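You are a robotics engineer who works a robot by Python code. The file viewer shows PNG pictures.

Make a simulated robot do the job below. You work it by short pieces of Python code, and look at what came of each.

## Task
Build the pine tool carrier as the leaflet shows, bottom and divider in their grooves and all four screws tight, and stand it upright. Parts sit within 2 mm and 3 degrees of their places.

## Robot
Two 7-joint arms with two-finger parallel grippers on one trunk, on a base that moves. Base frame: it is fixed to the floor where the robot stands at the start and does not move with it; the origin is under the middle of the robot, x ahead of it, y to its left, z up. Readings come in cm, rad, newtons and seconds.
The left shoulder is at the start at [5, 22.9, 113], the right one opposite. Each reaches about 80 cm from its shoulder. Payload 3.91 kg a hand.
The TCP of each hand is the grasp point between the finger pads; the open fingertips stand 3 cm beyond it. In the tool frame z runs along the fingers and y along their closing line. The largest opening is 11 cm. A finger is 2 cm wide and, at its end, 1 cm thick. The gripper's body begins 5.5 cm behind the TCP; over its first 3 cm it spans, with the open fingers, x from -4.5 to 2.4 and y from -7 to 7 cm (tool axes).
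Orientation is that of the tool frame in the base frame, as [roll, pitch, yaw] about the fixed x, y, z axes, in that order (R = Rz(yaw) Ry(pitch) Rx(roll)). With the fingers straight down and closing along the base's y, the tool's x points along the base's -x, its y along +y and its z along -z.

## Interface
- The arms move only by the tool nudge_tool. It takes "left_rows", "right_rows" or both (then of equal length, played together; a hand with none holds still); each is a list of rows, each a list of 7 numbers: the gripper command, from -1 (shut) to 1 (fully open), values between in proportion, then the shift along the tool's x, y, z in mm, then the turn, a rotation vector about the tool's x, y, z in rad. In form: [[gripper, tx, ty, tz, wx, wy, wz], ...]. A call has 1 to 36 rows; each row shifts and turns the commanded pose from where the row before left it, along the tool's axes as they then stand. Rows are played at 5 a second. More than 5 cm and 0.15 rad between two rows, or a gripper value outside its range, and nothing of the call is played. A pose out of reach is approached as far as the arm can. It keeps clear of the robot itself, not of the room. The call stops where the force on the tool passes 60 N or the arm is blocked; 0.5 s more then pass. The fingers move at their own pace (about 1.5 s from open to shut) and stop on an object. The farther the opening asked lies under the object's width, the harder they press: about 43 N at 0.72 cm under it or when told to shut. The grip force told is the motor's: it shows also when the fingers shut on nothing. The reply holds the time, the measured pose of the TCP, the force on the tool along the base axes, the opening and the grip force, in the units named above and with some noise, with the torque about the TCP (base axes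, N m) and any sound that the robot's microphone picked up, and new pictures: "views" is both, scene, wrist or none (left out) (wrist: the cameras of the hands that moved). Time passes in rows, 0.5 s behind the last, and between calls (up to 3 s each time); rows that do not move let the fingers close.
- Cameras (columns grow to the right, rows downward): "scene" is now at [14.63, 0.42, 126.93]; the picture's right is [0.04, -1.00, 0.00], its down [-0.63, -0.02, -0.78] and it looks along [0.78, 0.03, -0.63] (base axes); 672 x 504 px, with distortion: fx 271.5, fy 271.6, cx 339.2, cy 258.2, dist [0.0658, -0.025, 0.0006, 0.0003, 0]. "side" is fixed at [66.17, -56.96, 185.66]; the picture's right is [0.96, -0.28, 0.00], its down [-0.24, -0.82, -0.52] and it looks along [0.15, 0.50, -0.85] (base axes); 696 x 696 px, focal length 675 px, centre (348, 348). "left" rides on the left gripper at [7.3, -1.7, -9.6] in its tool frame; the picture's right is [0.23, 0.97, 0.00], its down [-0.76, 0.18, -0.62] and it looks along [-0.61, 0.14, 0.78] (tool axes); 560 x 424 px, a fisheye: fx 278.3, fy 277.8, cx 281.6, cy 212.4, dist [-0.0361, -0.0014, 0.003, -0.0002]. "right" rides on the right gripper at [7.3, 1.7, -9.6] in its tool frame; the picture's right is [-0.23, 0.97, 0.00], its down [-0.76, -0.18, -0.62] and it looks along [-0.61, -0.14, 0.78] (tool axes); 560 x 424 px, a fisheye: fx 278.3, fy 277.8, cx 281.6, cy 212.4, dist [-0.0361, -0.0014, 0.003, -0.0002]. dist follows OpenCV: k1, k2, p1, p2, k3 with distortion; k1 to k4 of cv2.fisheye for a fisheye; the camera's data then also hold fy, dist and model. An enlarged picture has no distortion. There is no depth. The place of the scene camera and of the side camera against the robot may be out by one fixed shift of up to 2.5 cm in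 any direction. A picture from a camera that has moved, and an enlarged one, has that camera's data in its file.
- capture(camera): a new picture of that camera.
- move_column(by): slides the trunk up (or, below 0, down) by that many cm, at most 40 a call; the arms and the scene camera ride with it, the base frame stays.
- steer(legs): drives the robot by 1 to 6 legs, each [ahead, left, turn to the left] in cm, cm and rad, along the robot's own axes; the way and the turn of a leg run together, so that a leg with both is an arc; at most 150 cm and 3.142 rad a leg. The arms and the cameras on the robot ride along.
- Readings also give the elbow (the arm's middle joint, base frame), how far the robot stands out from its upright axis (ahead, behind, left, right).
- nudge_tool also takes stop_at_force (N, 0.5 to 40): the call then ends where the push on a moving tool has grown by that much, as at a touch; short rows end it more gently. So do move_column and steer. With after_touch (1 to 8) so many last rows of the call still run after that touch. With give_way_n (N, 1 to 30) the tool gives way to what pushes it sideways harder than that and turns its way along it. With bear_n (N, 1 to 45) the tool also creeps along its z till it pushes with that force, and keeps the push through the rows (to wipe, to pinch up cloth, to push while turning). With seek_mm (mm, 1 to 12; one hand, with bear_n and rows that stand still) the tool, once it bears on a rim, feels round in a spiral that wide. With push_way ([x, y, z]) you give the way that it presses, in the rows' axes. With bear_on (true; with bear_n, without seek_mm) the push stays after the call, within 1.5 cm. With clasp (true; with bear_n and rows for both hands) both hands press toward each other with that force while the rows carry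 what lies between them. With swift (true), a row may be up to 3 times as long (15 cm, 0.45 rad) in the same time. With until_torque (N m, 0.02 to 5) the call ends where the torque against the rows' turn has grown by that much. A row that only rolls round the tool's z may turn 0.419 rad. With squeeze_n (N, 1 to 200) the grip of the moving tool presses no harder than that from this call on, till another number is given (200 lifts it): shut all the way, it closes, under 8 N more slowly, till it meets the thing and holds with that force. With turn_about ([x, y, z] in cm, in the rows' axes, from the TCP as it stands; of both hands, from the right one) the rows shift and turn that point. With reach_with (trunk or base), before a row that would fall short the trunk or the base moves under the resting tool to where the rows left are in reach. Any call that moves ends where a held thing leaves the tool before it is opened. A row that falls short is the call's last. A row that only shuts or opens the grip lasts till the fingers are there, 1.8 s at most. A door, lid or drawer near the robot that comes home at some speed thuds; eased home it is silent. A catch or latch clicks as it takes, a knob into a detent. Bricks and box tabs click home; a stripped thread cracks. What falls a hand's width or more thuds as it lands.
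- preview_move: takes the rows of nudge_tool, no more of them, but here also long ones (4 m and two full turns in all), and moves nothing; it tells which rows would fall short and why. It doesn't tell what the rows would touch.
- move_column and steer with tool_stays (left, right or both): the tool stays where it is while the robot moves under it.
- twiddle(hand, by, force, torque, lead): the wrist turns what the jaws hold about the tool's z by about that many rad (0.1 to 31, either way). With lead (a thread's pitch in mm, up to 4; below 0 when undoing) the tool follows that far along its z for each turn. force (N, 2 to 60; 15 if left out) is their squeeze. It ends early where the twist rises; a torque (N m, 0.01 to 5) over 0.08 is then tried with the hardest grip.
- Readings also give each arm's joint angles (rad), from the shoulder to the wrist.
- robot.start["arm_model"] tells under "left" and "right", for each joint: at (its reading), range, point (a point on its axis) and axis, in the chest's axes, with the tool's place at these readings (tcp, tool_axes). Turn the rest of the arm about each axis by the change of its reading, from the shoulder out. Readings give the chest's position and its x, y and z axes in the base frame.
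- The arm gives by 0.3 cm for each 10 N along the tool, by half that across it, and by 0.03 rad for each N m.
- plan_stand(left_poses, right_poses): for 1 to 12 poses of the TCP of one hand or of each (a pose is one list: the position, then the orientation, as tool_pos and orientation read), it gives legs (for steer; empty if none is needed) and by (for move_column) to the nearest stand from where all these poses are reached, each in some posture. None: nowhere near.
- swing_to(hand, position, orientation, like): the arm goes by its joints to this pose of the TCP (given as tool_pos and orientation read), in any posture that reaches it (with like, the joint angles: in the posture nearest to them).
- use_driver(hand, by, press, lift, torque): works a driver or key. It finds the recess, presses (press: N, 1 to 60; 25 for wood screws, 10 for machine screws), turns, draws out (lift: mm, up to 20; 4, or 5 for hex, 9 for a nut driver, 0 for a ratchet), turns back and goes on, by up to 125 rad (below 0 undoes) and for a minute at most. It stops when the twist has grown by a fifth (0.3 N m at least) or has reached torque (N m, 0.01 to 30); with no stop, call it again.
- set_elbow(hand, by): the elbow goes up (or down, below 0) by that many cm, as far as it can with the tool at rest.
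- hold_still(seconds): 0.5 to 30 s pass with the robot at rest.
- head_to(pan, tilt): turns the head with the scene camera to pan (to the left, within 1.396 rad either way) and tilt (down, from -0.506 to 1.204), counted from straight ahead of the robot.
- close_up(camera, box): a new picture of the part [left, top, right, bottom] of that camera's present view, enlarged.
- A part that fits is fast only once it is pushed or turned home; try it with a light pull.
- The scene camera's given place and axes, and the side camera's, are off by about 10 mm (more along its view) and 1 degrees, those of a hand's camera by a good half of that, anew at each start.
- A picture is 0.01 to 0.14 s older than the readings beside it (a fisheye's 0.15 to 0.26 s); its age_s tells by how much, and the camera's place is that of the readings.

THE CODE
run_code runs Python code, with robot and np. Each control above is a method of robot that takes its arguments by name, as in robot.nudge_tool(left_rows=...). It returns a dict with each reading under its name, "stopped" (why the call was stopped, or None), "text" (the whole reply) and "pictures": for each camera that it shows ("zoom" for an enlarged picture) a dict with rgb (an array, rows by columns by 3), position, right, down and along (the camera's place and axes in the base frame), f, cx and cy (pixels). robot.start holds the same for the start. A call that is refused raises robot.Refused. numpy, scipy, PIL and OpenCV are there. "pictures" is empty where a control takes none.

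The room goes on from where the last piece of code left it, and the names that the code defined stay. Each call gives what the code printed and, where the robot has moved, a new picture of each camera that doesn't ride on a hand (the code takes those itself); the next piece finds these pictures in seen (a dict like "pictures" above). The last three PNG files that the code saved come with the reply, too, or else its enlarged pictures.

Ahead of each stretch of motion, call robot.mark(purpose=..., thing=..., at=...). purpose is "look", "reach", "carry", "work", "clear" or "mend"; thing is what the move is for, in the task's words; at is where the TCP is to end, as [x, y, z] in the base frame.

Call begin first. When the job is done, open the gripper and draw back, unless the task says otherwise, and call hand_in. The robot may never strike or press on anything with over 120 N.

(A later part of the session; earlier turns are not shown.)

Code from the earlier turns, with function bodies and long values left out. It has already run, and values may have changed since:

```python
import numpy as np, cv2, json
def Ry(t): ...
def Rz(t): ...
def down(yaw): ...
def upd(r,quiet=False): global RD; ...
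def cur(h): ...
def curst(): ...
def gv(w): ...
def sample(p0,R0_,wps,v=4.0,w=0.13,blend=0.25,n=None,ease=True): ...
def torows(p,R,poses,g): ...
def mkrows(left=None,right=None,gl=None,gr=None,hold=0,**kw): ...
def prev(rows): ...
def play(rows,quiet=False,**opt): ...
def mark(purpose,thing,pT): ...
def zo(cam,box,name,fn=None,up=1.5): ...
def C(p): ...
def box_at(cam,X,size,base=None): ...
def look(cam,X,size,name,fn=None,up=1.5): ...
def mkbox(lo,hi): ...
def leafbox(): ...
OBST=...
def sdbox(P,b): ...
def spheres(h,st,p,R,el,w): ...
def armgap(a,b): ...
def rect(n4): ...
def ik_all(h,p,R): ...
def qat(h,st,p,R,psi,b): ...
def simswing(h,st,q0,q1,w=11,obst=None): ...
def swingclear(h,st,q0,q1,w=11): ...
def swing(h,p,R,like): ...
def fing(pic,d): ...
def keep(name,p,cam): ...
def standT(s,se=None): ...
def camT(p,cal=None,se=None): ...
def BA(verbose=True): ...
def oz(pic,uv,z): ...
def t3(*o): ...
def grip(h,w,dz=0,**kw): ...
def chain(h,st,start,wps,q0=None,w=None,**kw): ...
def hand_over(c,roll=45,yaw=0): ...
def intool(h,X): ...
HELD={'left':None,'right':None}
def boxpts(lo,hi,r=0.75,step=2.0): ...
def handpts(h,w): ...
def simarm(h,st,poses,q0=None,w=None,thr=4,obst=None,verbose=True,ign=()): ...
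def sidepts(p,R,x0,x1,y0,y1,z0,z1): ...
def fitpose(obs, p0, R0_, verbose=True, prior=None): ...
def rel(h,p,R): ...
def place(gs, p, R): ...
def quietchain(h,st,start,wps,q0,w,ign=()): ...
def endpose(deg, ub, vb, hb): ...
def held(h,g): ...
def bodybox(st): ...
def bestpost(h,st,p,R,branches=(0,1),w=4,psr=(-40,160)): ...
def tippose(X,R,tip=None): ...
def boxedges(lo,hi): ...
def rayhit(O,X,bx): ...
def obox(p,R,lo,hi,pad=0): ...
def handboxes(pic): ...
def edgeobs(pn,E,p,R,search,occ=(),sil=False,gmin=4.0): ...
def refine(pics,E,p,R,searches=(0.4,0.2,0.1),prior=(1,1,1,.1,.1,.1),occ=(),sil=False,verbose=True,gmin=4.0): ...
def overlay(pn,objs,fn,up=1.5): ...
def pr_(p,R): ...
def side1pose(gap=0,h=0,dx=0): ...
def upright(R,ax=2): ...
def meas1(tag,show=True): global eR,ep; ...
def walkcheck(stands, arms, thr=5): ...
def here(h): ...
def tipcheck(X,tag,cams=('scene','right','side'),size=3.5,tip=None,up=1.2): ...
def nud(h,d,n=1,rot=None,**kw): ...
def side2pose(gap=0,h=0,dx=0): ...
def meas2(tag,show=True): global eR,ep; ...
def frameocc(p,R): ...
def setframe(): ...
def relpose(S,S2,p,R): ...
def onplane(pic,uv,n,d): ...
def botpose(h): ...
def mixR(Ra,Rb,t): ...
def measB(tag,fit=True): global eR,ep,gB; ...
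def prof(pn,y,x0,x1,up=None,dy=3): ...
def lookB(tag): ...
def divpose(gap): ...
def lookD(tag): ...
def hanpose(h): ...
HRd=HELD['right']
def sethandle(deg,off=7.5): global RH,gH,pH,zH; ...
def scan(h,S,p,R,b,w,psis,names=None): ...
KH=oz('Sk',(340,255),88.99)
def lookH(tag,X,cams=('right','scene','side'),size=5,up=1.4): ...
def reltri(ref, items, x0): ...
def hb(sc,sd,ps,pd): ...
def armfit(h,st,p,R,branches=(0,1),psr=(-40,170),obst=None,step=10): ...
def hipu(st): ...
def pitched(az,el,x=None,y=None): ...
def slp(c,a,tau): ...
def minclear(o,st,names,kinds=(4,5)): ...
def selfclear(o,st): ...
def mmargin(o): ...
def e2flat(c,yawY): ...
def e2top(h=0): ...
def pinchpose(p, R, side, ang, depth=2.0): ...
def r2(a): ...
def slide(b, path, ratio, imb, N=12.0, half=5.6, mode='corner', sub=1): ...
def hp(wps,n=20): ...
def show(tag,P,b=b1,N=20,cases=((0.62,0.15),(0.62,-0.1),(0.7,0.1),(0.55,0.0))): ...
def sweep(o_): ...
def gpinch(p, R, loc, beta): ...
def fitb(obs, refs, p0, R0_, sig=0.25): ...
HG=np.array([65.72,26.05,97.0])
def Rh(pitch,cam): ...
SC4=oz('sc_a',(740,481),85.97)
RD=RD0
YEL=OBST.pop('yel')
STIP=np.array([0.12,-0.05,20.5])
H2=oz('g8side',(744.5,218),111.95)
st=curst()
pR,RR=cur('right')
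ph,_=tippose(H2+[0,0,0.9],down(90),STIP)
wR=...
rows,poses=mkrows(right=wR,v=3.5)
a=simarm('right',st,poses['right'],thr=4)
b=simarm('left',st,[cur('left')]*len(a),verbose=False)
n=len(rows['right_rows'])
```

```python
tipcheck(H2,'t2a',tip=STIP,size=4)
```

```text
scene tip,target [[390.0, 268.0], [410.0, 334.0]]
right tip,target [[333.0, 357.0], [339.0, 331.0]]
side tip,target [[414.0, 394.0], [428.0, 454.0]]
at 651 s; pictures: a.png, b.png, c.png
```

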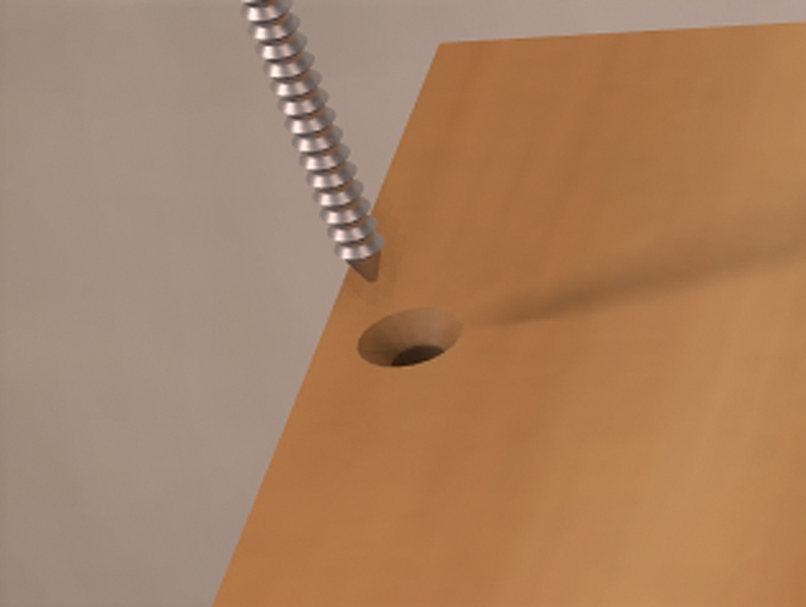

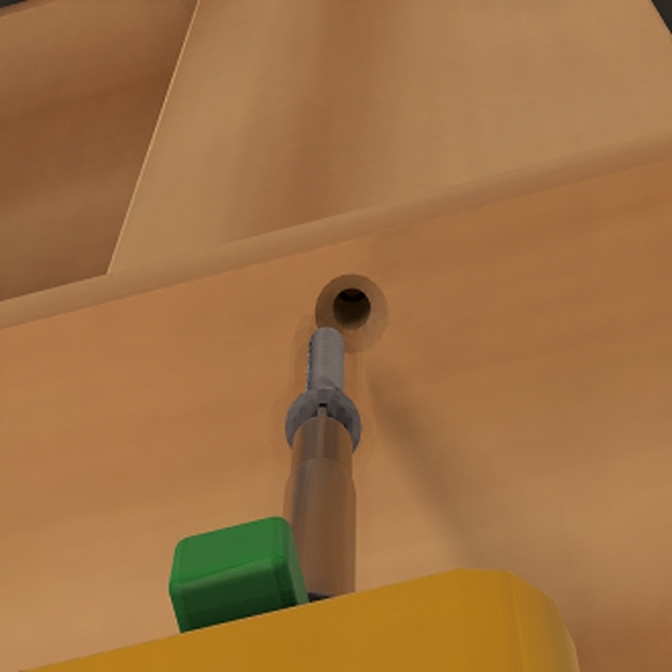

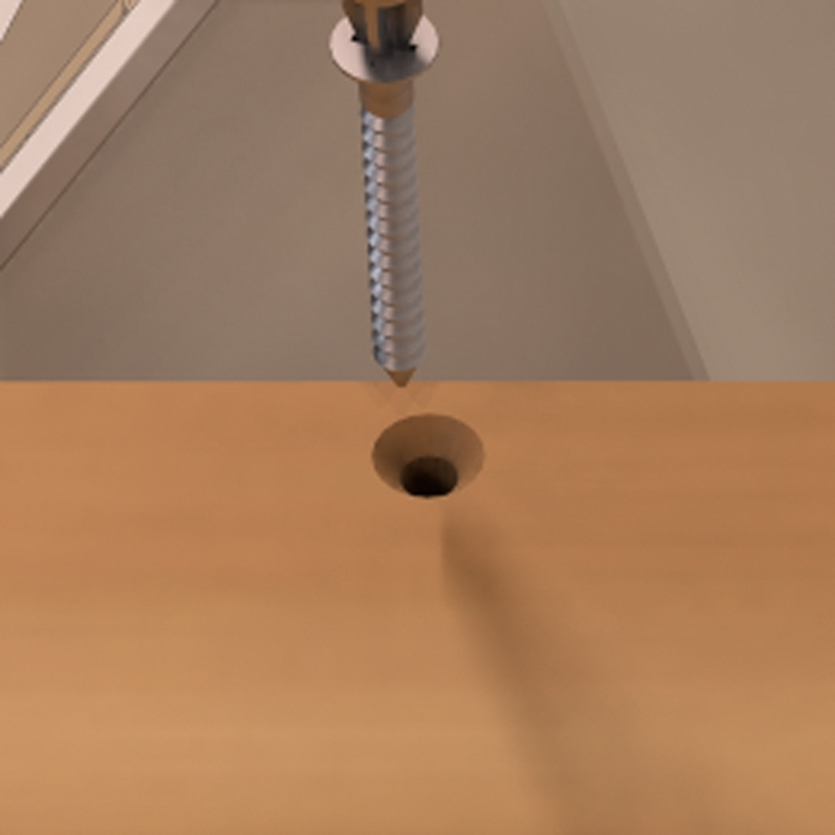

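```python
x=reltri(H2,[('t2ascene',(410,337),(373,281),(0,0,0)),('t2aside',(428,455.5),(402,385),(0,0,0))],[0,0,1])
pR,RR=cur('right')
r=nud('right',np.array([0,0,0.3])-x,n=2)
```

```text
offset [-0.17  0.04  0.7 ] res px [-0.1 -0.1 -0.   0.2]
t 652.0 stopped: None | stand [ 24.8  15.9  19.8 125.7]
 L p[ 66.27  32.15 111.14] z[0.701, -0.713, 0.001] x[0.713, 0.701, -0.002] w1.48 g42.8 F[ 0.66 -0.12  4.  ] M[-0.02 -0.02  0.  ]
    q[ 1.43  0.84 -1.92  2.05  1.66  0.38 -1.94] el[ 35.  67. 122.]
 R p[ 75.91  32.51 132.83] z[0.004, -0.003, -1.0] x[0.004, 1.0, -0.003] w4.16 g42.8 F[-0.03 -0.63 -3.4 ] M[-0.   -0.03  0.03]
    q[ 2.15 -0.06 -1.86  0.64 -0.97  1.86 -0.51] el[ 60.   9. 142.]
  > right joints allow a turn about the tool's z of: [3.665, -2.443]
at 652 s; pictures: scene, side
```

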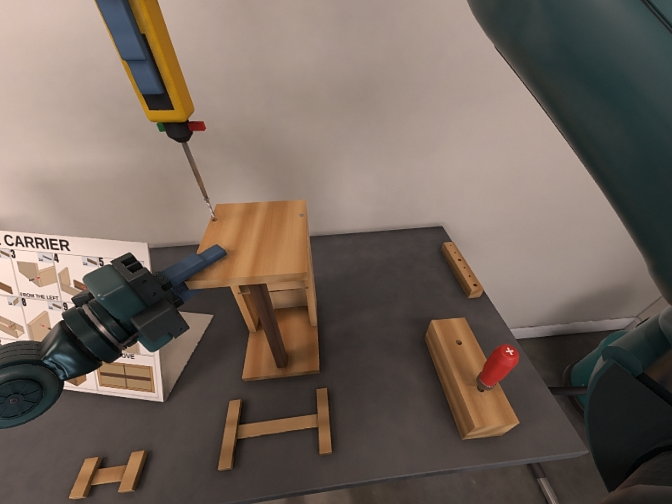

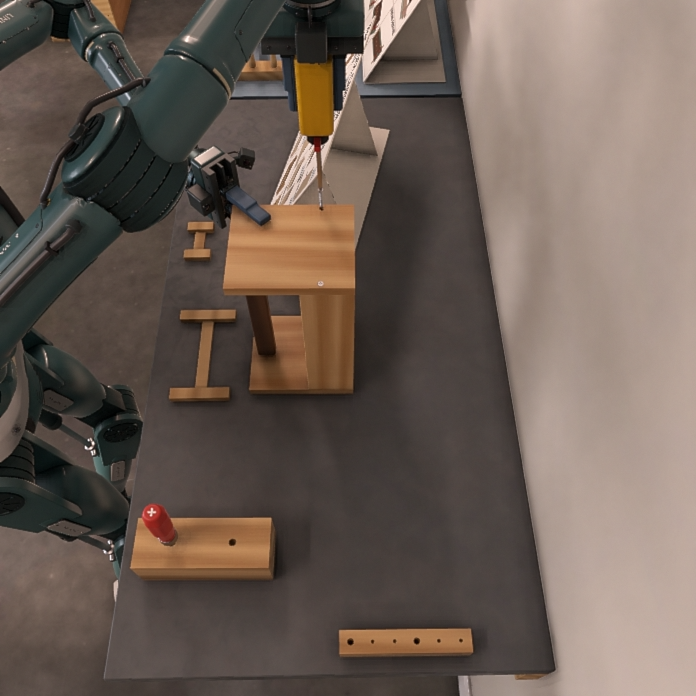

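```python
tipcheck(H2,'t2b',cams=('scene','side'),tip=STIP,size=4)
```

```text
scene tip,target [[405.0, 288.0], [392.0, 325.0]]
side tip,target [[413.0, 412.0], [419.0, 425.0]]
at 652 s; pictures: a.png, b.png
```

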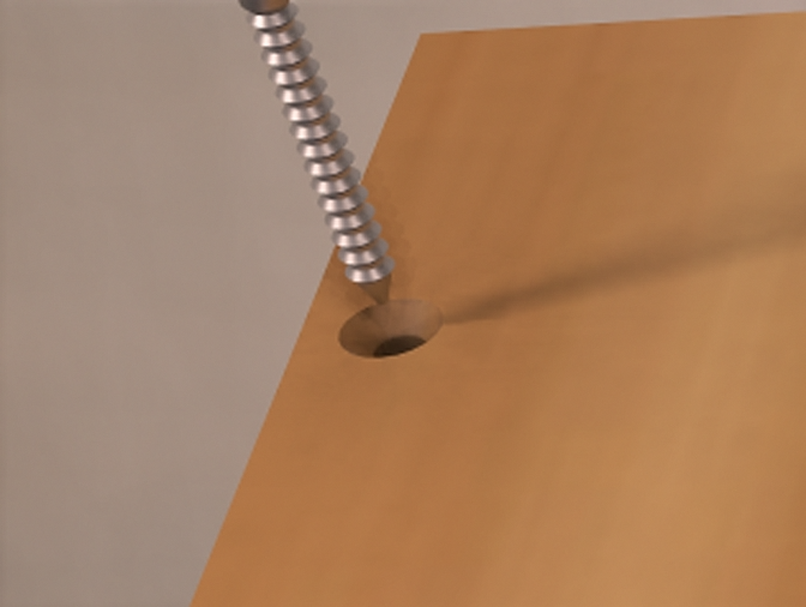

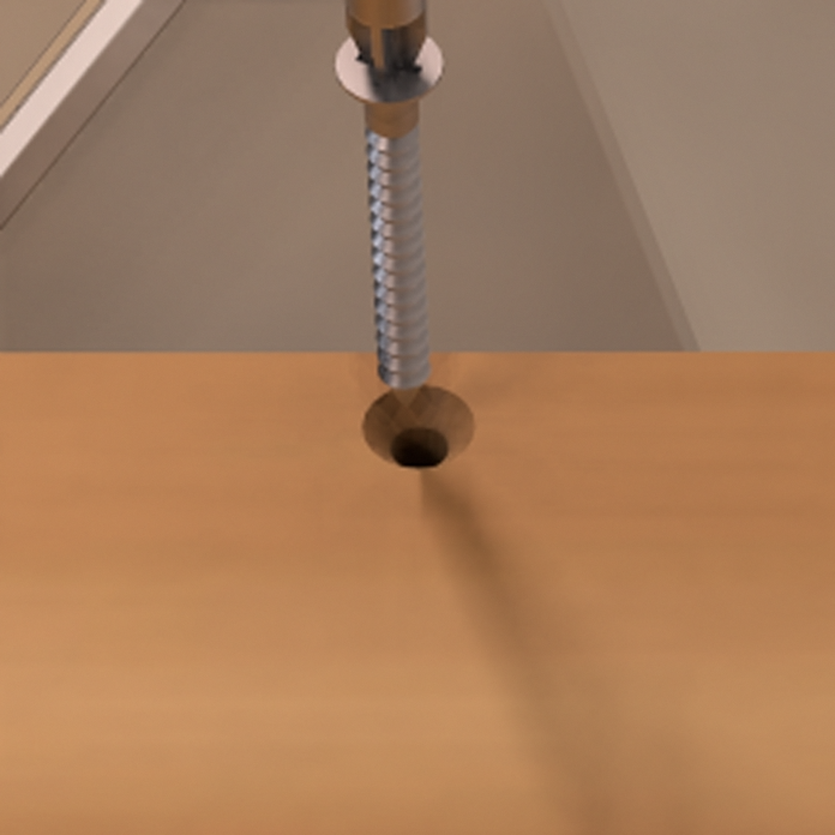

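```python
x=reltri(H2,[('t2bscene',(391,328),(384,304),(0,0,0)),('t2bside',(418.5,426),(406,405),(0,0,0))],[0,0,0.3])
if np.hypot(x[0],x[1])<0.13:
    mark('work','screw',cur('right')[0]+[0,0,-3.8])
    r=upd(robot.use_driver(hand='right',by=125,press=25,lift=15))
```

```text
offset [-0.08 -0.06  0.3 ] res px [ 0.7  0.5  0.1 -0.9]
t 680.1 stopped: the driver has come to a stand: the screw is home, or wants a harder push | stand [ 24.8  15.9  19.8 125.7]
 L p[ 66.24  32.15 111.14] z[0.701, -0.713, 0.001] x[0.713, 0.701, -0.002] w1.48 g42.9 F[ 0.59 -0.25  3.6 ] M[-0.08 -0.02 -0.31]
    q[ 1.43  0.84 -1.92  2.05  1.66  0.38 -1.94] el[ 35.  67. 122.]
 R p[ 76.06  32.8  129.24] z[-0.001, -0.01, -1.0] x[-0.02, 1.0, -0.01] w4.16 g43.0 F[-0.82 -0.03 -3.3 ] M[-0.06  0.03  0.01]
    q[ 2.11 -0.02 -1.85  0.76 -1.    1.78 -0.48] el[ 62.   8. 141.]
  > turned: 0.0
  > stopped: the driver has come to a stand: the screw is home, or wants a harder push
at 680 s; pictures: scene, side
```

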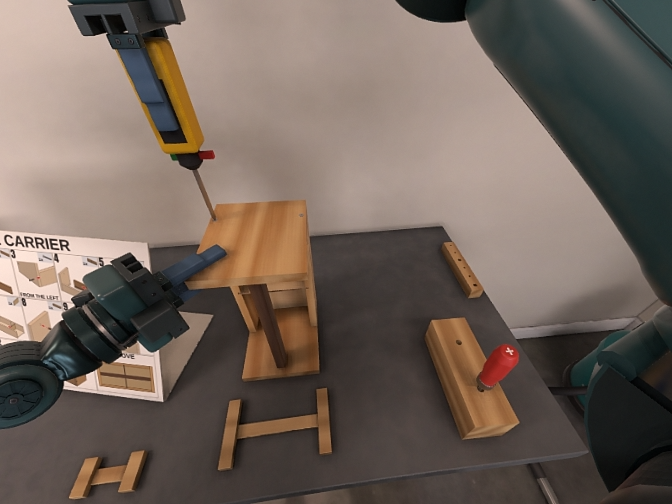

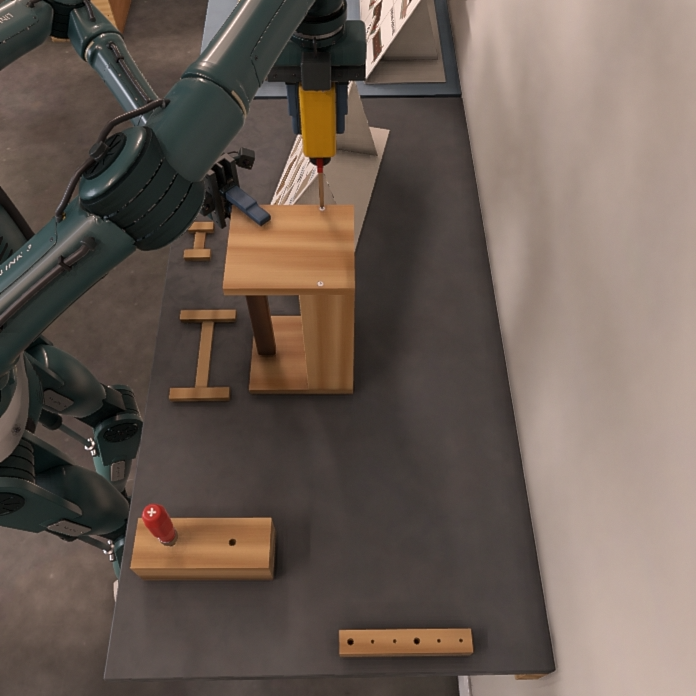

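```python
tipcheck(H2,'t2c',cams=('scene','side'),size=4)
zo('left',[250,0,330,130],'g9L','c.png',1.2)
```

```text
scene tip,target [[401.0, 295.0], [401.0, 306.0]]
side tip,target [[419.0, 410.0], [409.0, 415.0]]
at 680 s; pictures: a.png, b.png, c.png
```

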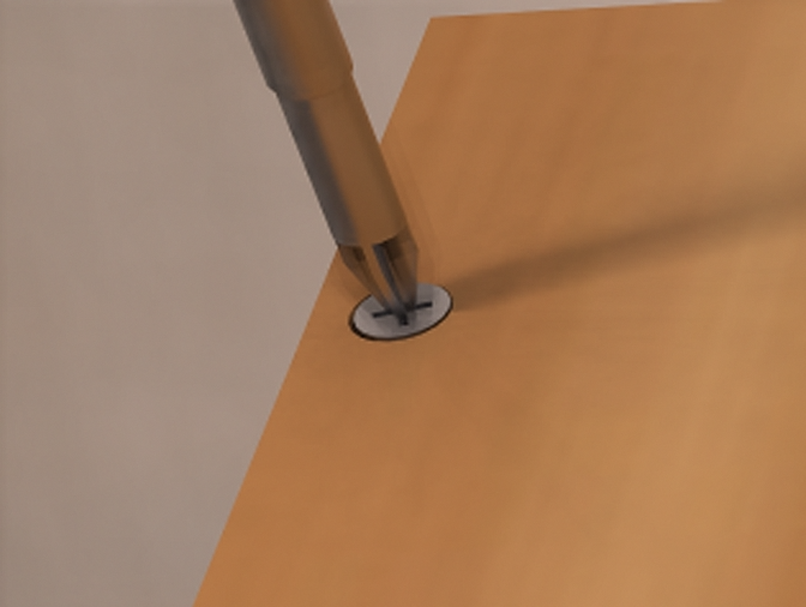

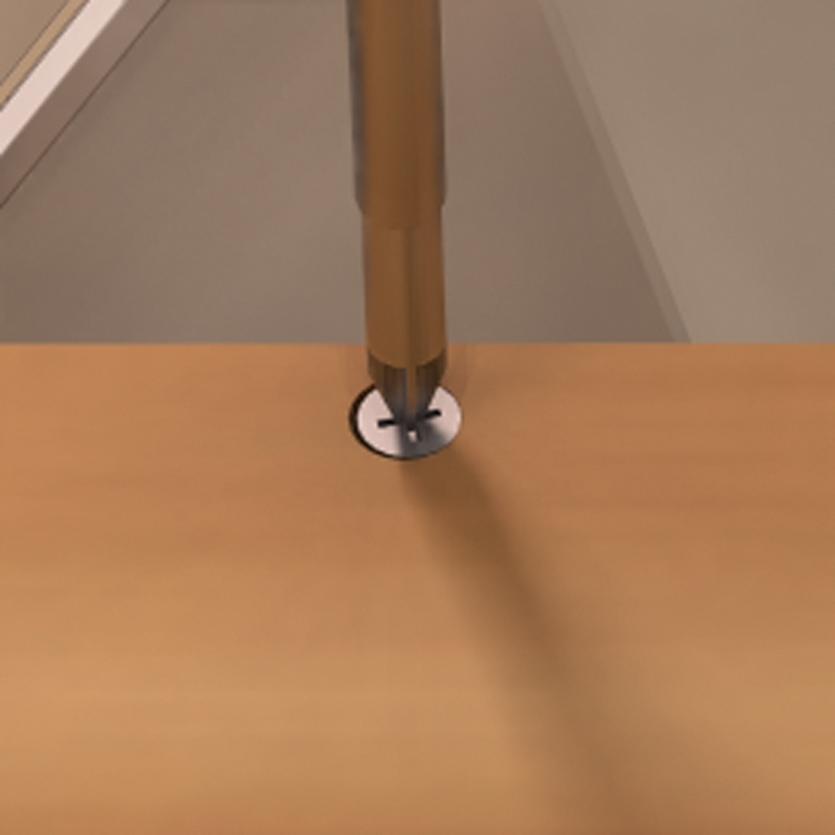

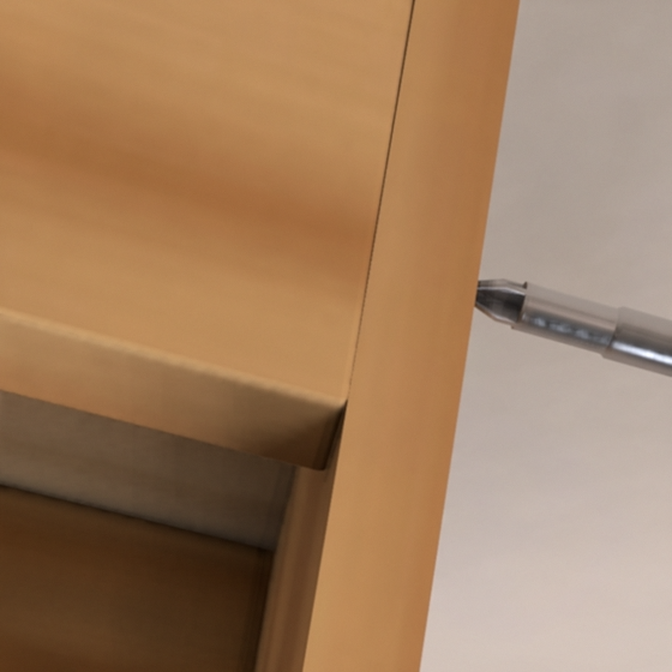

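```python
HELD['right']=HRd;st=curst();pR,RR=cur('right');pL,RL=cur('left')
ph,_=tippose(KH+[0,0,1.0],down(90.5))
wR=[(pR+[0,0,2.8],RR,1.6),(np.array([73,10,132.]),down(90)),(np.array([68,-4,120.]),down(90)),(ph+[0.3,0,3],down(90.5),3.0),(ph,down(90.5),1.4)]
rr,pr2=mkrows(right=wR,v=3.8);a=simarm('right',st,pr2['right'],thr=4);n=len(rr['right_rows']);print(n)
pb_=pL-13*RL[:,2]+np.array([-1,0,-2.5])
rl,pl2=mkrows(left=[(pL-7*RL[:,2],RL,2.0),(pb_,RL,2.5)],gl=7.0);nl=len(rl['left_rows']);print(nl)
b=simarm('left',st,pl2['left'],w=5,thr=4);qb=b[-1][0]
def Rh2(pitch,yaw,cam=1): return Rz(np.radians(yaw))@Rh(pitch,cam)
Rpre=Rh2(-8,-30);ppre=HG-8*Rpre[:,2]
for psi in (60,80,100):
    q1=qat('left',st,ppre,Rpre,psi,0);print(psi,q1,swingclear('left',st,qb,q1,w=7))
q1=qat('left',st,ppre,Rpre,80,0);Rg=Rh2(-8,0)
o,e,q=chain('left',st,(ppre,Rpre),[(HG-3*Rh2(-8,-15)[:,2],Rh2(-8,-15)),(HG,Rg)],q0=q1,w=7,thr=6)
E0=np.array([80.53,26.03,82.0])
def tipp(th,Eu,lift=0,p=None,R=None):
    p=HG if p is None else p;R=Rg if R is None else R;Q=Ry(np.radians(th));return np.array([Eu,E0[1],82+lift])+Q@(p-E0),Q@R
ths=[0,8,20,35,50,65,80,90];Es=[80.53,80.3,77.5,73,69,66,64.3,64]
wt=[tipp(t,e_) for t,e_ in zip(ths[1:],Es[1:])];print(np.round([w[0] for w in wt],1))
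OBt={k:OBST[k] for k in('table','wall','leaf','block','red','spacers')}
o2,e2,q2=chain('left',st,(HG,Rg),wt,q0=q,w=2.2,obst=OBt,thr=8)
print(np.round([x[0] for x in o2[::2]],2))
```

```text
right n 22 end q [ 2.48  1.74 -2.39  2.38 -1.6   1.72 -0.54] el [ 47. -33. 122.] psi 67 min margin 0.14 maxstep 0.28 {('side2', 'held'): (1.7, 0), ('bot', 'held'): (3.0, 0), ('top', 'held'): (0.3, 0), ('block', 'held'): (1.0, 21)}
22
9
left n 9 end q [ 1.56  1.26 -2.23  2.19  0.97  0.53 -1.42] el [ 22.  70. 124.] psi 103 min margin 0.32 maxstep 0.12 {('handle', 'finger'): (2.7, 0), ('top', 'finger'): (1.7, 3), ('top', 'body'): (2.7, 0)}
60 [ 0.12  0.67 -1.04  1.91 -2.24 -0.36 -0.46] (np.float64(3.693811192891829), np.float64(93.643636907314), np.float64(24.646980663228874))
80 [ 0.48  0.75 -1.48  1.91 -1.81 -0.63 -0.73] (np.float64(3.9697418105627094), np.float64(90.79717004723945), np.float64(28.812143459657108))
100 [ 0.85  0.71 -1.94  1.91 -1.57 -0.91 -0.78] (np.float64(2.8387119510005974), np.float64(88.63651624853914), np.float64(34.31855068386655))
left n 7 end q [ 0.36  0.32 -1.35  1.75 -1.35 -0.98 -1.41] el [29. 50. 98.] psi 59 min margin 0.61 maxstep 0.19 {('table', 'wrist'): (5.4, 0), ('handle', 'finger'): (1.7, 2), ('self', 'wrist'): (4.7, 3), ('self', 'forearm'): (0.6, 6), ('spacers', 'wrist'): (5.1, 5), ('dvd', 'finger'): (4.4, 6), ('handle', 'body'): (3.3, 6), ('side2', 'finger'): (4.8, 6), ('spacers', 'forearm'): (5.9, 5), ('side1', 'finger'): (4.7, 6)}
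[[ 67.7  26.   98.9]
 [ 68.7  26.  101.2]
 [ 69.5  26.  102.8]
 [ 71.   26.  103. ]
 [ 73.3  26.  101.8]
 [ 76.5  26.   99.2]
 [ 79.   26.   96.8]]
left n 15 end q [ 1.02 -0.28 -0.82  0.86  0.51 -1.64 -2.68] el [ 49.  39. 111.] psi 47 min margin 0.13 maxstep 0.26 {('table', 'wrist'): (6.9, 0), ('table', 'forearm'): (7.7, 0), ('spacers', 'wrist'): (5.8, 0), ('spacers', 'forearm'): (6.6, 0), ('self', 'wrist'): (5.3, 0), ('self', 'forearm'): (0.9, 0)}
[[ 0.37  0.32 -1.34  1.76 -1.3  -0.98 -1.46]
 [ 0.42  0.3  -1.27  1.89 -0.88 -1.   -1.8 ]
 [ 0.5   0.24 -1.17  1.99 -0.43 -1.18 -2.13]
 [ 0.6   0.15 -1.07  1.97 -0.1  -1.41 -2.31]
 [ 0.7   0.05 -0.98  1.82  0.15 -1.58 -2.41]
 [ 0.81 -0.06 -0.9   1.54  0.34 -1.67 -2.49]
 [ 0.94 -0.2  -0.84  1.12  0.46 -1.68 -2.61]
 [ 1.02 -0.28 -0.82  0.86  0.51 -1.64 -2.68]]
at 680 s; pictures: none, as the robot has not moved
```

```python
lr=[[gv(4.0),0,0,0,0,0,0]]*3+rl['left_rows']
for k in range(3,7): lr[k]=[gv(4.0)]+lr[k][1:]
lr+=[[gv(7.0),0,0,0,0,0,0]]*(n-len(lr))
rows={'right_rows':rr['right_rows'],'left_rows':lr};prev(rows)
mark('carry','driver',ph);r=play(rows);print(ph)
```

```text
preview: every row is in reach
t 685.0 stopped: None | stand [ 24.8  16.   19.8 125.4]
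 L p[ 56.08  41.41 108.58] z[0.701, -0.713, -0.001] x[0.713, 0.701, -0.002] w6.97 g0.1 F[ 0.18 -0.26 -0.7 ] M[-0.04 -0.   -0.03]
    q[ 1.54  1.27 -2.19  2.2   0.94  0.52 -1.4 ] el[ 22.  70. 124.]
 R p[ 63.22  -8.65 107.09] z[-0.005, -0.002, -1.0] x[-0.0, 1.0, -0.002] w4.16 g43.2 F[-0.04  1.24 -3.3 ] M[0.   0.   0.02]
    q[ 2.15  1.7  -2.09  2.38 -1.57  1.67 -0.53] el[ 47. -34. 124.]
  > left joints allow a turn about the tool's z of: [3.491, -4.538]
  > right joints allow a turn about the tool's z of: [3.491, -2.443]
[ 63.3   -8.74 107.22]
at 685 s; pictures: scene, side
```

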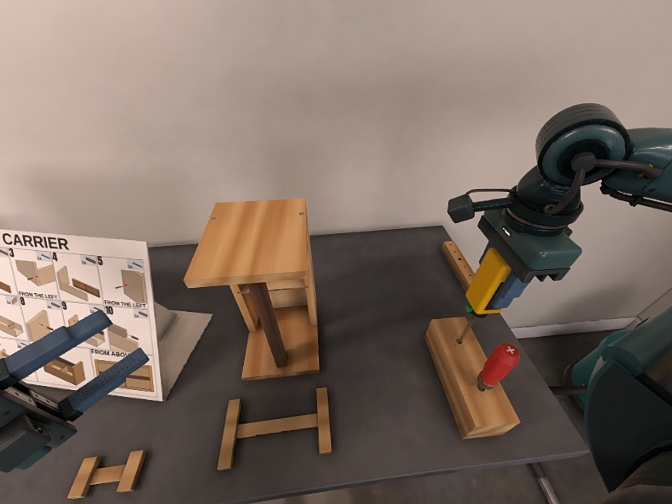

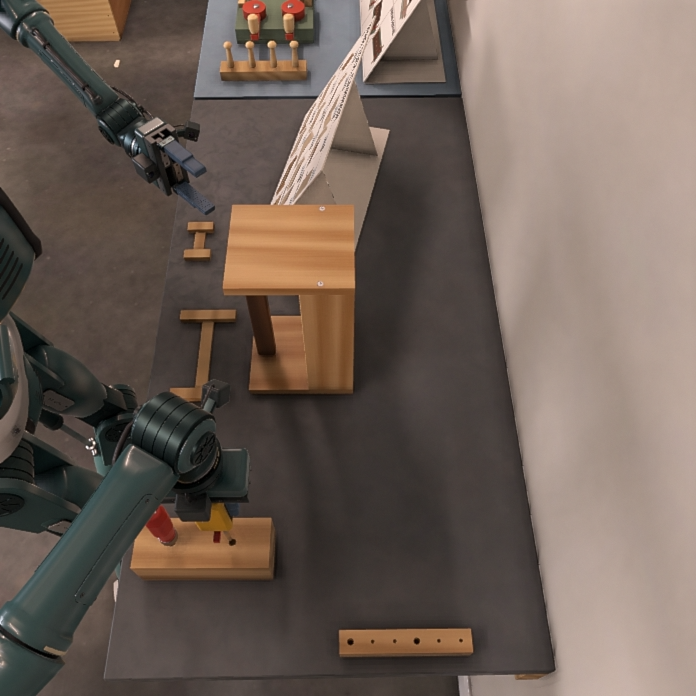

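```python
tipcheck(KH,'k1',size=4)
```

```text
scene tip,target [[415.0, 293.0], [388.0, 322.0]]
right tip,target [[332.0, 353.0], [350.0, 331.0]]
side tip,target [[400.0, 398.0], [439.0, 439.0]]
at 685 s; pictures: a.png, b.png, c.png
```

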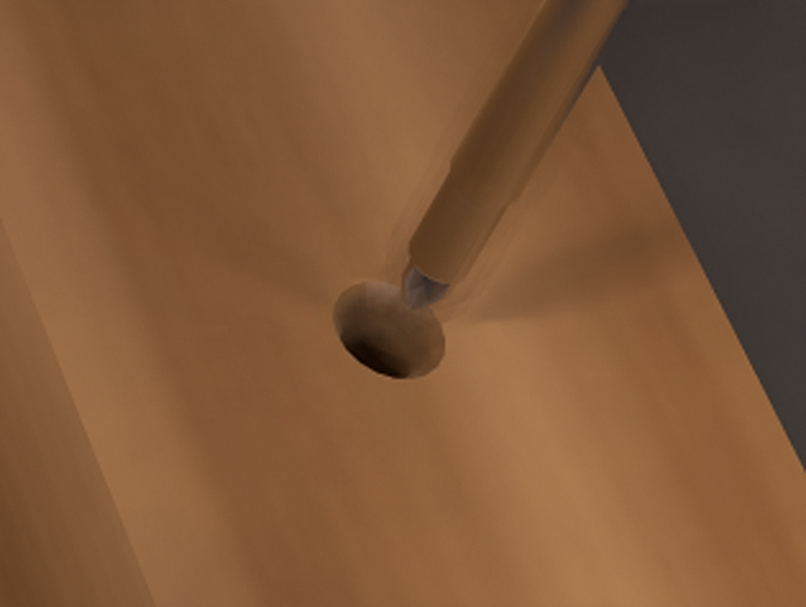

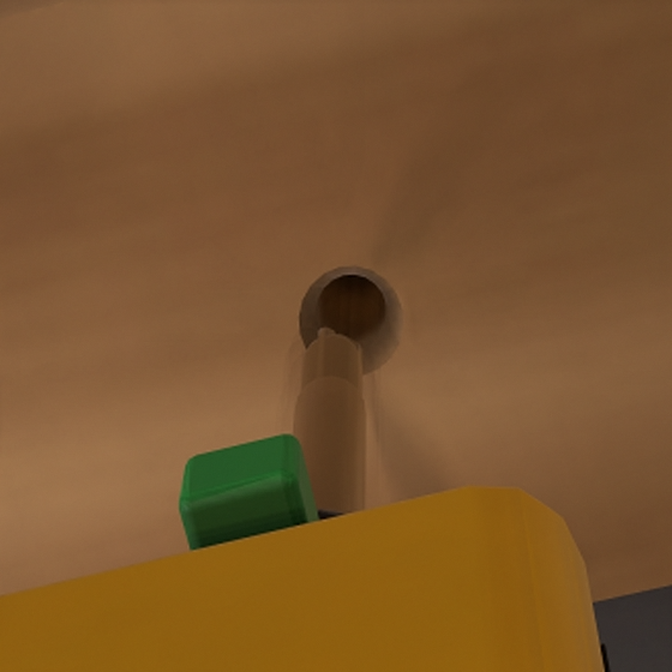

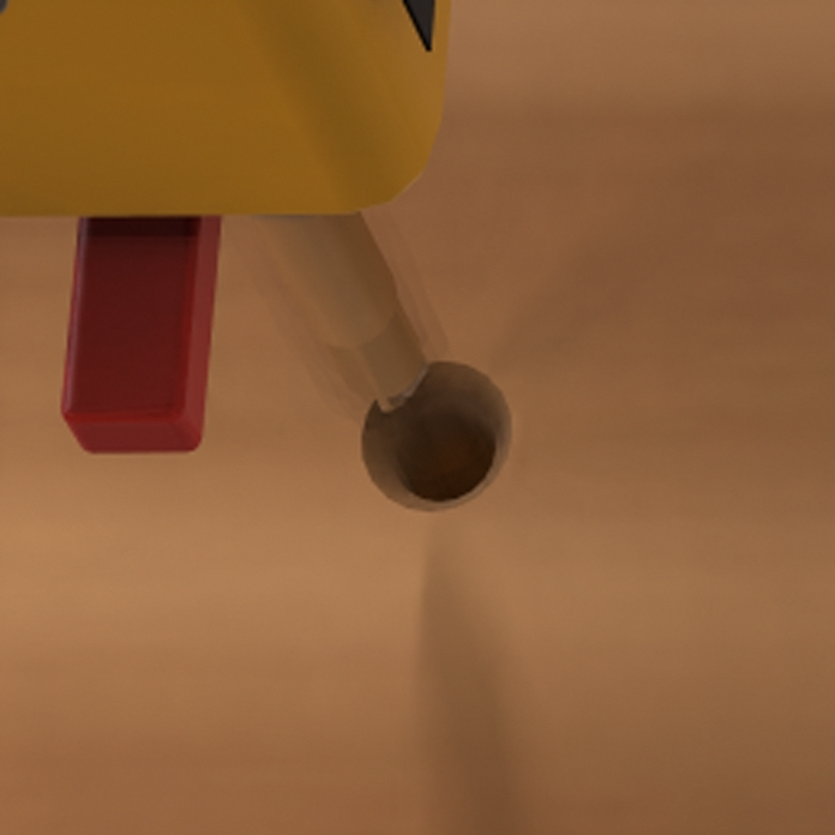

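```python
x=reltri(KH,[('k1scene',(389,329),(414,303),(0,0,0)),('k1right',(351,321),(332,360),(0,0,0.65))],[0,0,0.8])
pR,RR=cur('right');p1_=pR+[-x[0],-x[1],-0.5]
rows,poses=mkrows(right=[(p1_,RR,0.5),(np.array([p1_[0],p1_[1],99.55]),RR,0.7)],ease=False)
mark('carry','driver',np.array([p1_[0],p1_[1],99.8]))
r=play(rows,stop_at_force=7)
```

```text
offset [-0.17  0.06  0.82] res px [ 0.3  0.   0.1 -0.3]
t 688.9 stopped: stopped in row 12 (right hand): the force on the tool changed by as much as was asked; the commanded pose now lies on the row's line, as far along as the tool got | stand [ 24.8  15.9  19.8 125.6]
 L p[ 56.1   41.52 108.55] z[0.701, -0.713, -0.001] x[0.713, 0.701, -0.002] w6.97 g0.1 F[-0.32  0.01  0.7 ] M[0.02 0.01 0.  ]
    q[ 1.53  1.26 -2.19  2.19  0.95  0.52 -1.41] el[ 22.  70. 124.]
 R p[63.44 -8.86 99.87] z[-0.001, 0.001, -1.0] x[-0.01, 1.0, 0.001] w4.16 g43.3 F[ 0.36  0.21 -2.7 ] M[ 0.04  0.05 -0.01]
    q[ 1.96  1.67 -2.22  2.34 -1.78  1.41 -0.54] el[ 47. -33. 124.]
  > right joints allow a turn about the tool's z of: [3.491, -2.443]
  > stopped in row 12 (right hand): the force on the tool changed by as much as was asked; the commanded pose now lies on the row's line, as far along as the tool got
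at 689 s; pictures: scene, side
```

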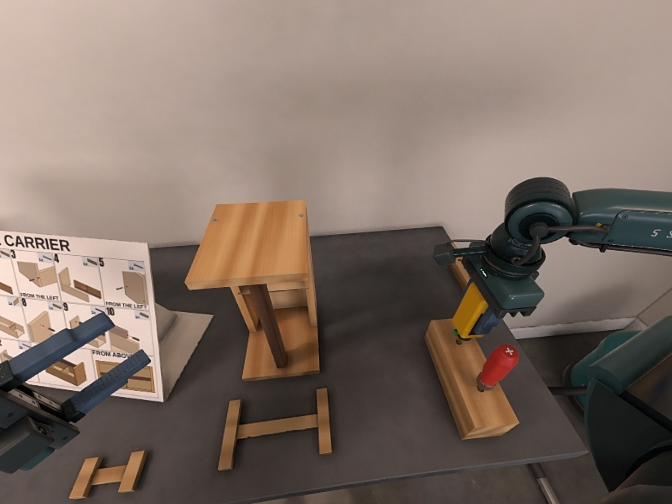

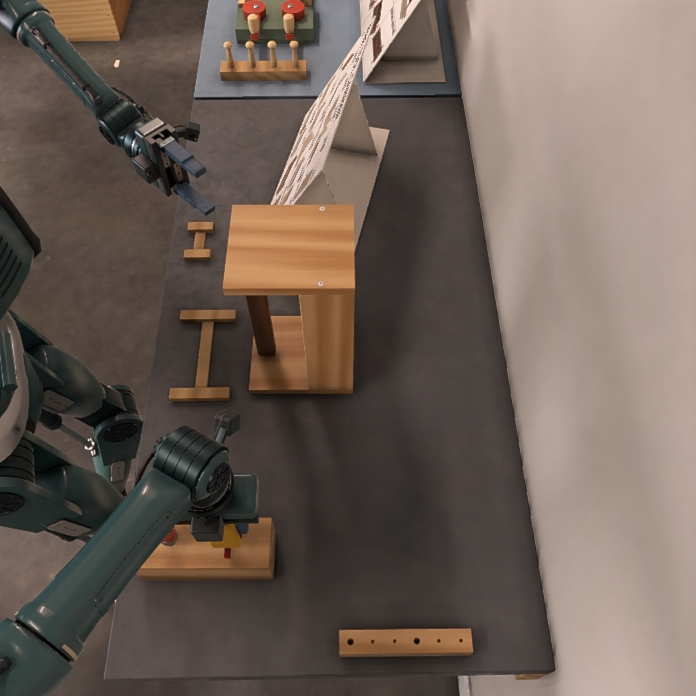

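```python
st=curst();pR,RR=cur('right');HELD['right']=None;OBST['yel']=YEL
wR=[(pR+[0,0,10.5],RR,2.5),(np.array([67,-16,113.5]),RR,2.5)]
rows,poses=mkrows(right=wR,gr=6.5);simarm('right',st,poses['right'],w=6.5,thr=2)
rows['right_rows']=[[gv(6.5),0,0,0,0,0,0]]+rows['right_rows'];prev(rows)
mark('clear','driver',wR[-1][0]);r=play(rows)
Rpre=Rh2(-8,-30);ppre=HG-8.5*Rpre[:,2]+[0,0,3.5]
q1=qat('left',curst(),ppre,Rpre,92,0);print(ppre,q1,swingclear('left',curst(),np.array(RD['left_joint angles']),q1,w=7))
```

```text
right n 11 end q [ 2.39  1.78 -2.03  2.14 -1.52  1.94 -0.83] el [ 45. -34. 122.] psi 52 min margin 0.07 maxstep 0.08 {('yel', 'finger'): (0.9, 0), ('yel', 'body'): (1.1, 0)}
preview: every row is in reach
t 692.2 stopped: None | stand [ 24.8  16.   19.8 125.7]
 L p[ 56.09  41.53 108.57] z[0.701, -0.713, 0.001] x[0.713, 0.701, -0.002] w6.97 g0.0 F[ 0.45 -0.49 -0.6 ] M[ 0.02 -0.01  0.02]
    q[ 1.53  1.26 -2.19  2.19  0.95  0.52 -1.41] el[ 22.  70. 124.]
 R p[ 66.92 -16.07 113.52] z[-0.003, 0.001, -1.0] x[-0.01, 1.0, 0.001] w6.49 g0.0 F[ 0.18 -0.26  0.1 ] M[0.05 0.   0.01]
    q[ 2.11  1.77 -1.8   2.14 -1.49  1.88 -0.83] el[ 45. -34. 123.]
  > right joints allow a turn about the tool's z of: [3.84, -2.094]
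[58.44 30.28 99.32] [ 0.76  0.8  -1.77  2.03 -1.55 -0.77 -0.86] (np.float64(4.405919149231799), np.float64(91.78401080924496), np.float64(29.787527216315826))
at 692 s; pictures: scene, side
```

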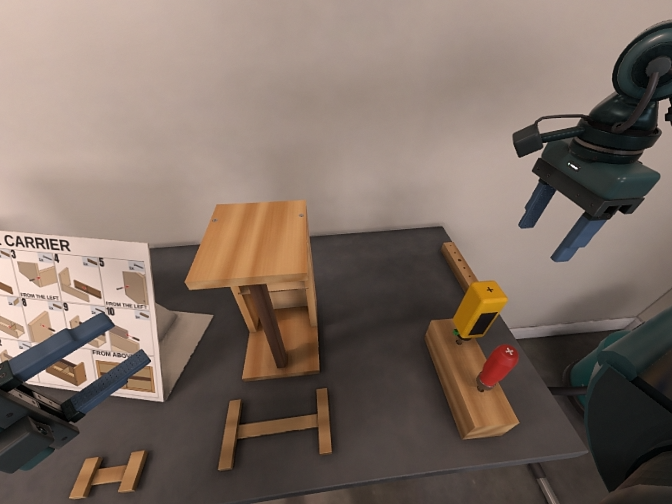

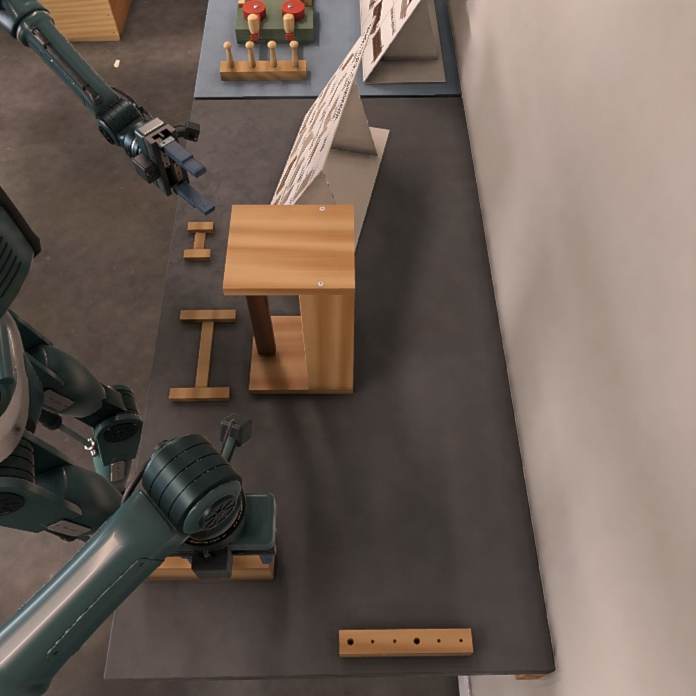

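```python
zo('side',[195,195,405,405],'fin_side','a.png',1.5)
zo('scene',[150,190,370,390],'fin_sc','b.png',1.6)
```

```text
at 692 s; pictures: a.png, b.png
```

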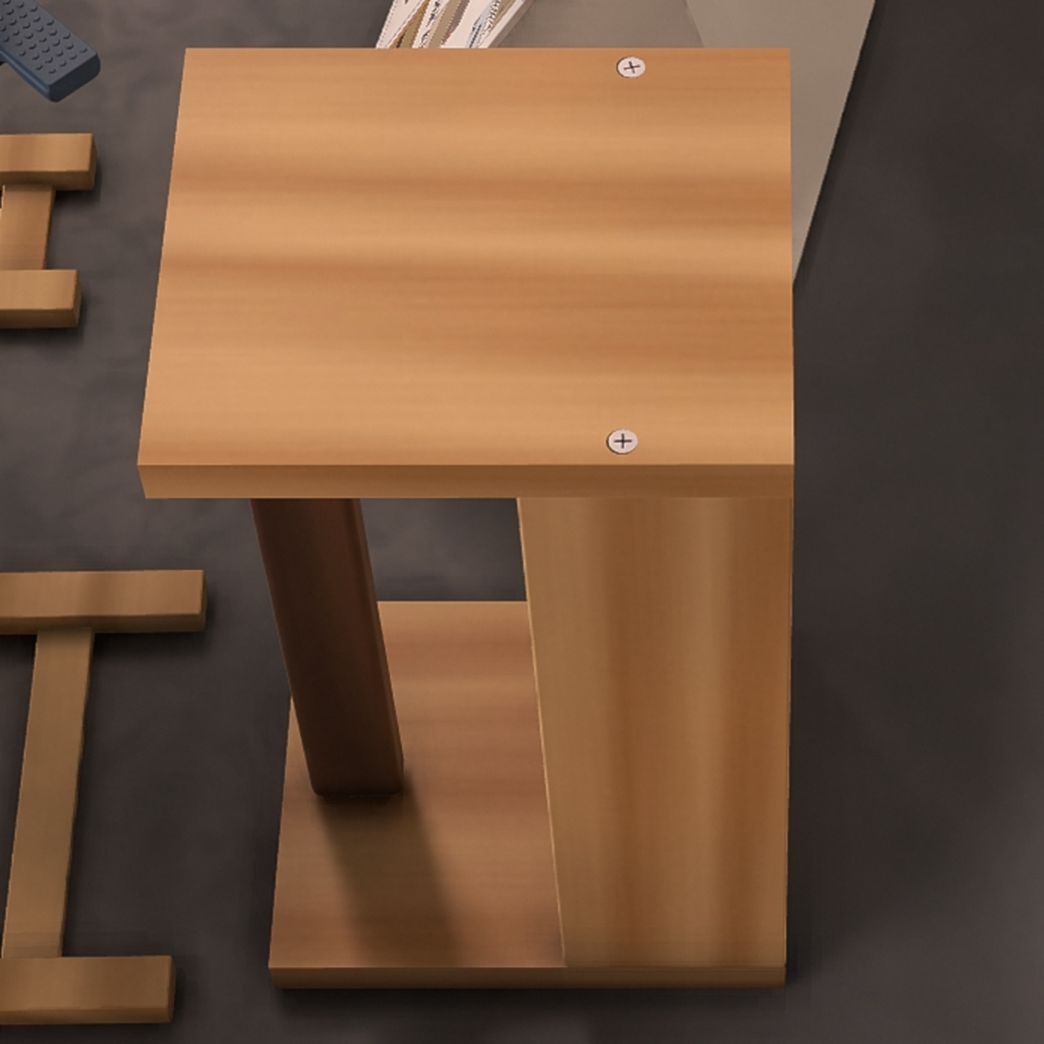

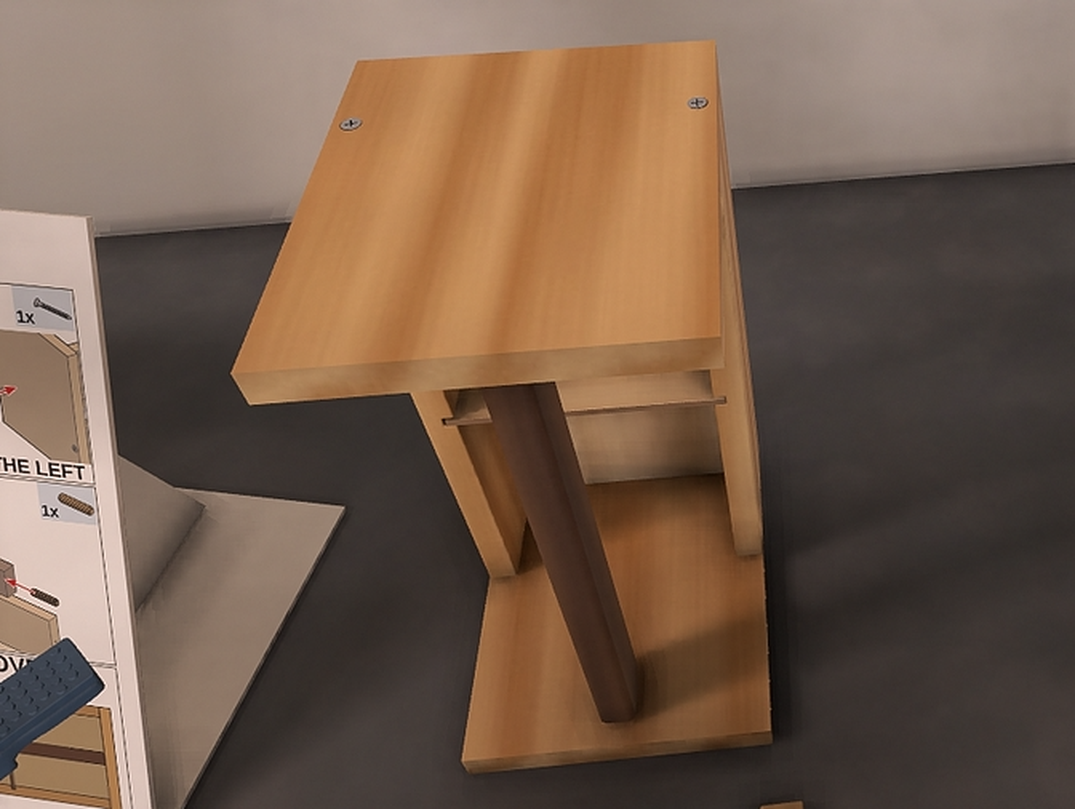

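```python
cs=[oz('fin_side',uv,111.95) for uv in [(186,48),(790,48),(794,464),(138,464)]];print(np.round(cs,2))
print(np.round([oz('fin_side',uv,83.5) for uv in [(269,967),(785,966)]],2),oz('fin_sc',(345,506),82.2))
mark('reach','handle',HG);r=swing('left',ppre,Rpre,q1)
```

```text
[[ 63.04  33.58 111.95]
 [ 80.54  33.52 111.95]
 [ 80.46  18.53 111.95]
 [ 63.    18.6  111.95]]
[[63.06 18.67 83.5 ]
 [80.52 18.62 83.5 ]] [79.75 43.24 82.2 ]
t 696.4 stopped: None | stand [ 24.8  15.9  19.8 125.6]
 L p[58.43 30.2  99.5 ] z[0.855, -0.498, 0.143] x[-0.123, 0.073, 0.99] w6.97 g0.1 F[0.55 0.26 0.  ] M[ 0.01  0.   -0.01]
    q[ 0.72  0.8  -1.73  2.03 -1.57 -0.75 -0.86] el[ 29.  64. 108.]
 R p[ 66.93 -16.08 113.52] z[-0.003, 0.001, -1.0] x[-0.01, 1.0, 0.001] w6.49 g0.1 F[-1.39  0.12  0.  ] M[-0.01 -0.02  0.01]
    q[ 2.11  1.76 -1.8   2.14 -1.49  1.89 -0.83] el[ 45. -34. 123.]
at 696 s; pictures: scene, side
```

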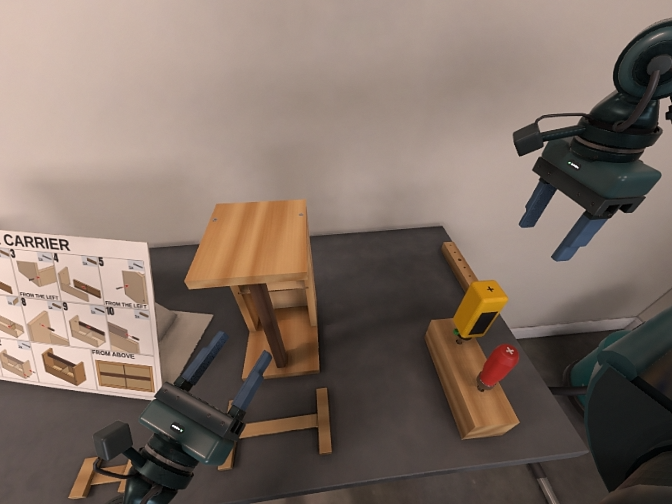

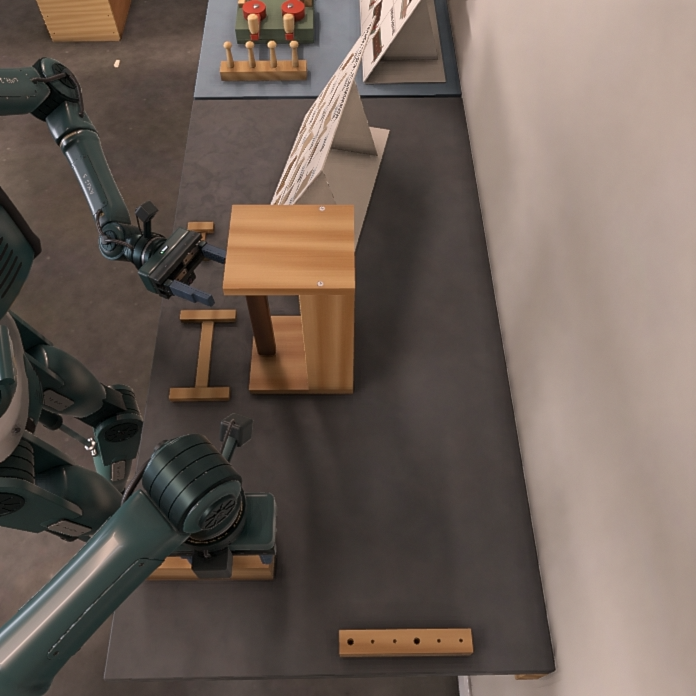

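```python
st=curst();pL,RL=cur('left');HG=np.array([65.65,26.08,97.0]);E0=np.array([80.52,26.03,82.0]);Rg=Rh2(-8,-0.05)
wa=[(HG-3.5*Rh2(-8,-15)[:,2]+[0,0,0.8],Rh2(-8,-15),2.5),(HG,Rg,1.5)]
rows,poses=mkrows(left=wa,gl=5.0,w=0.1)
for k in range(len(rows['left_rows'])-3): rows['left_rows'][k][0]=gv(7.0)
o=simarm('left',st,poses['left'],w=6,thr=4)
wt=[tipp(t,e_) for t,e_ in zip(ths[1:],Es[1:])]
ps=sample(HG,Rg,wt,v=1.5,w=0.07);tr=torows(HG,Rg,ps,0);print(len(rows['left_rows']),len(tr))
pv=robot.preview_move(left_rows=rows['left_rows']+tr[:36-len(rows['left_rows'])]);print(pv['text'])
o2=simarm('left',st,ps,q0=o[-1][0],w=2.2,obst=OBt,thr=6)
if 'every row' in pv['text']: r=play(rows)
```

```text
left n 8 end q [ 0.55  0.34 -1.57  1.75 -1.23 -1.17 -1.36] el [ 34.  53. 100.] psi 73 min margin 0.48 maxstep 0.11 {('handle', 'finger'): (1.3, 3), ('self', 'forearm'): (3.5, 7), ('handle', 'body'): (3.4, 7)}
8 25
every row is in reach
left n 25 end q [ 1.06 -0.24 -0.92  0.87  0.62 -1.62 -2.64] el [ 50.  40. 112.] psi 54 min margin 0.16 maxstep 0.15 {('spacers', 'wrist'): (5.5, 0), ('self', 'wrist'): (5.1, 0), ('self', 'forearm'): (3.7, 0)}
t 698.5 stopped: None | stand [ 24.8  15.9  19.8 125.6]
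 L p[65.53 26.19 96.88] z[0.991, 0.001, 0.137] x[-0.137, -0.004, 0.991] w4.96 g0.0 F[0.33 0.3  0.1 ] M[ 0.    0.02 -0.02]
    q[ 0.51  0.34 -1.53  1.75 -1.25 -1.13 -1.37] el[ 33.  52. 100.]
 R p[ 66.93 -16.08 113.52] z[-0.003, 0.001, -1.0] x[-0.01, 1.0, 0.001] w6.49 g0.1 F[0.22 0.69 0.  ] M[ 0.01 -0.01 -0.03]
    q[ 2.11  1.76 -1.8   2.14 -1.49  1.89 -0.83] el[ 45. -34. 123.]
  > left joints allow a turn about the tool's z of: [2.269, -4.363]
at 698 s; pictures: scene, side
```

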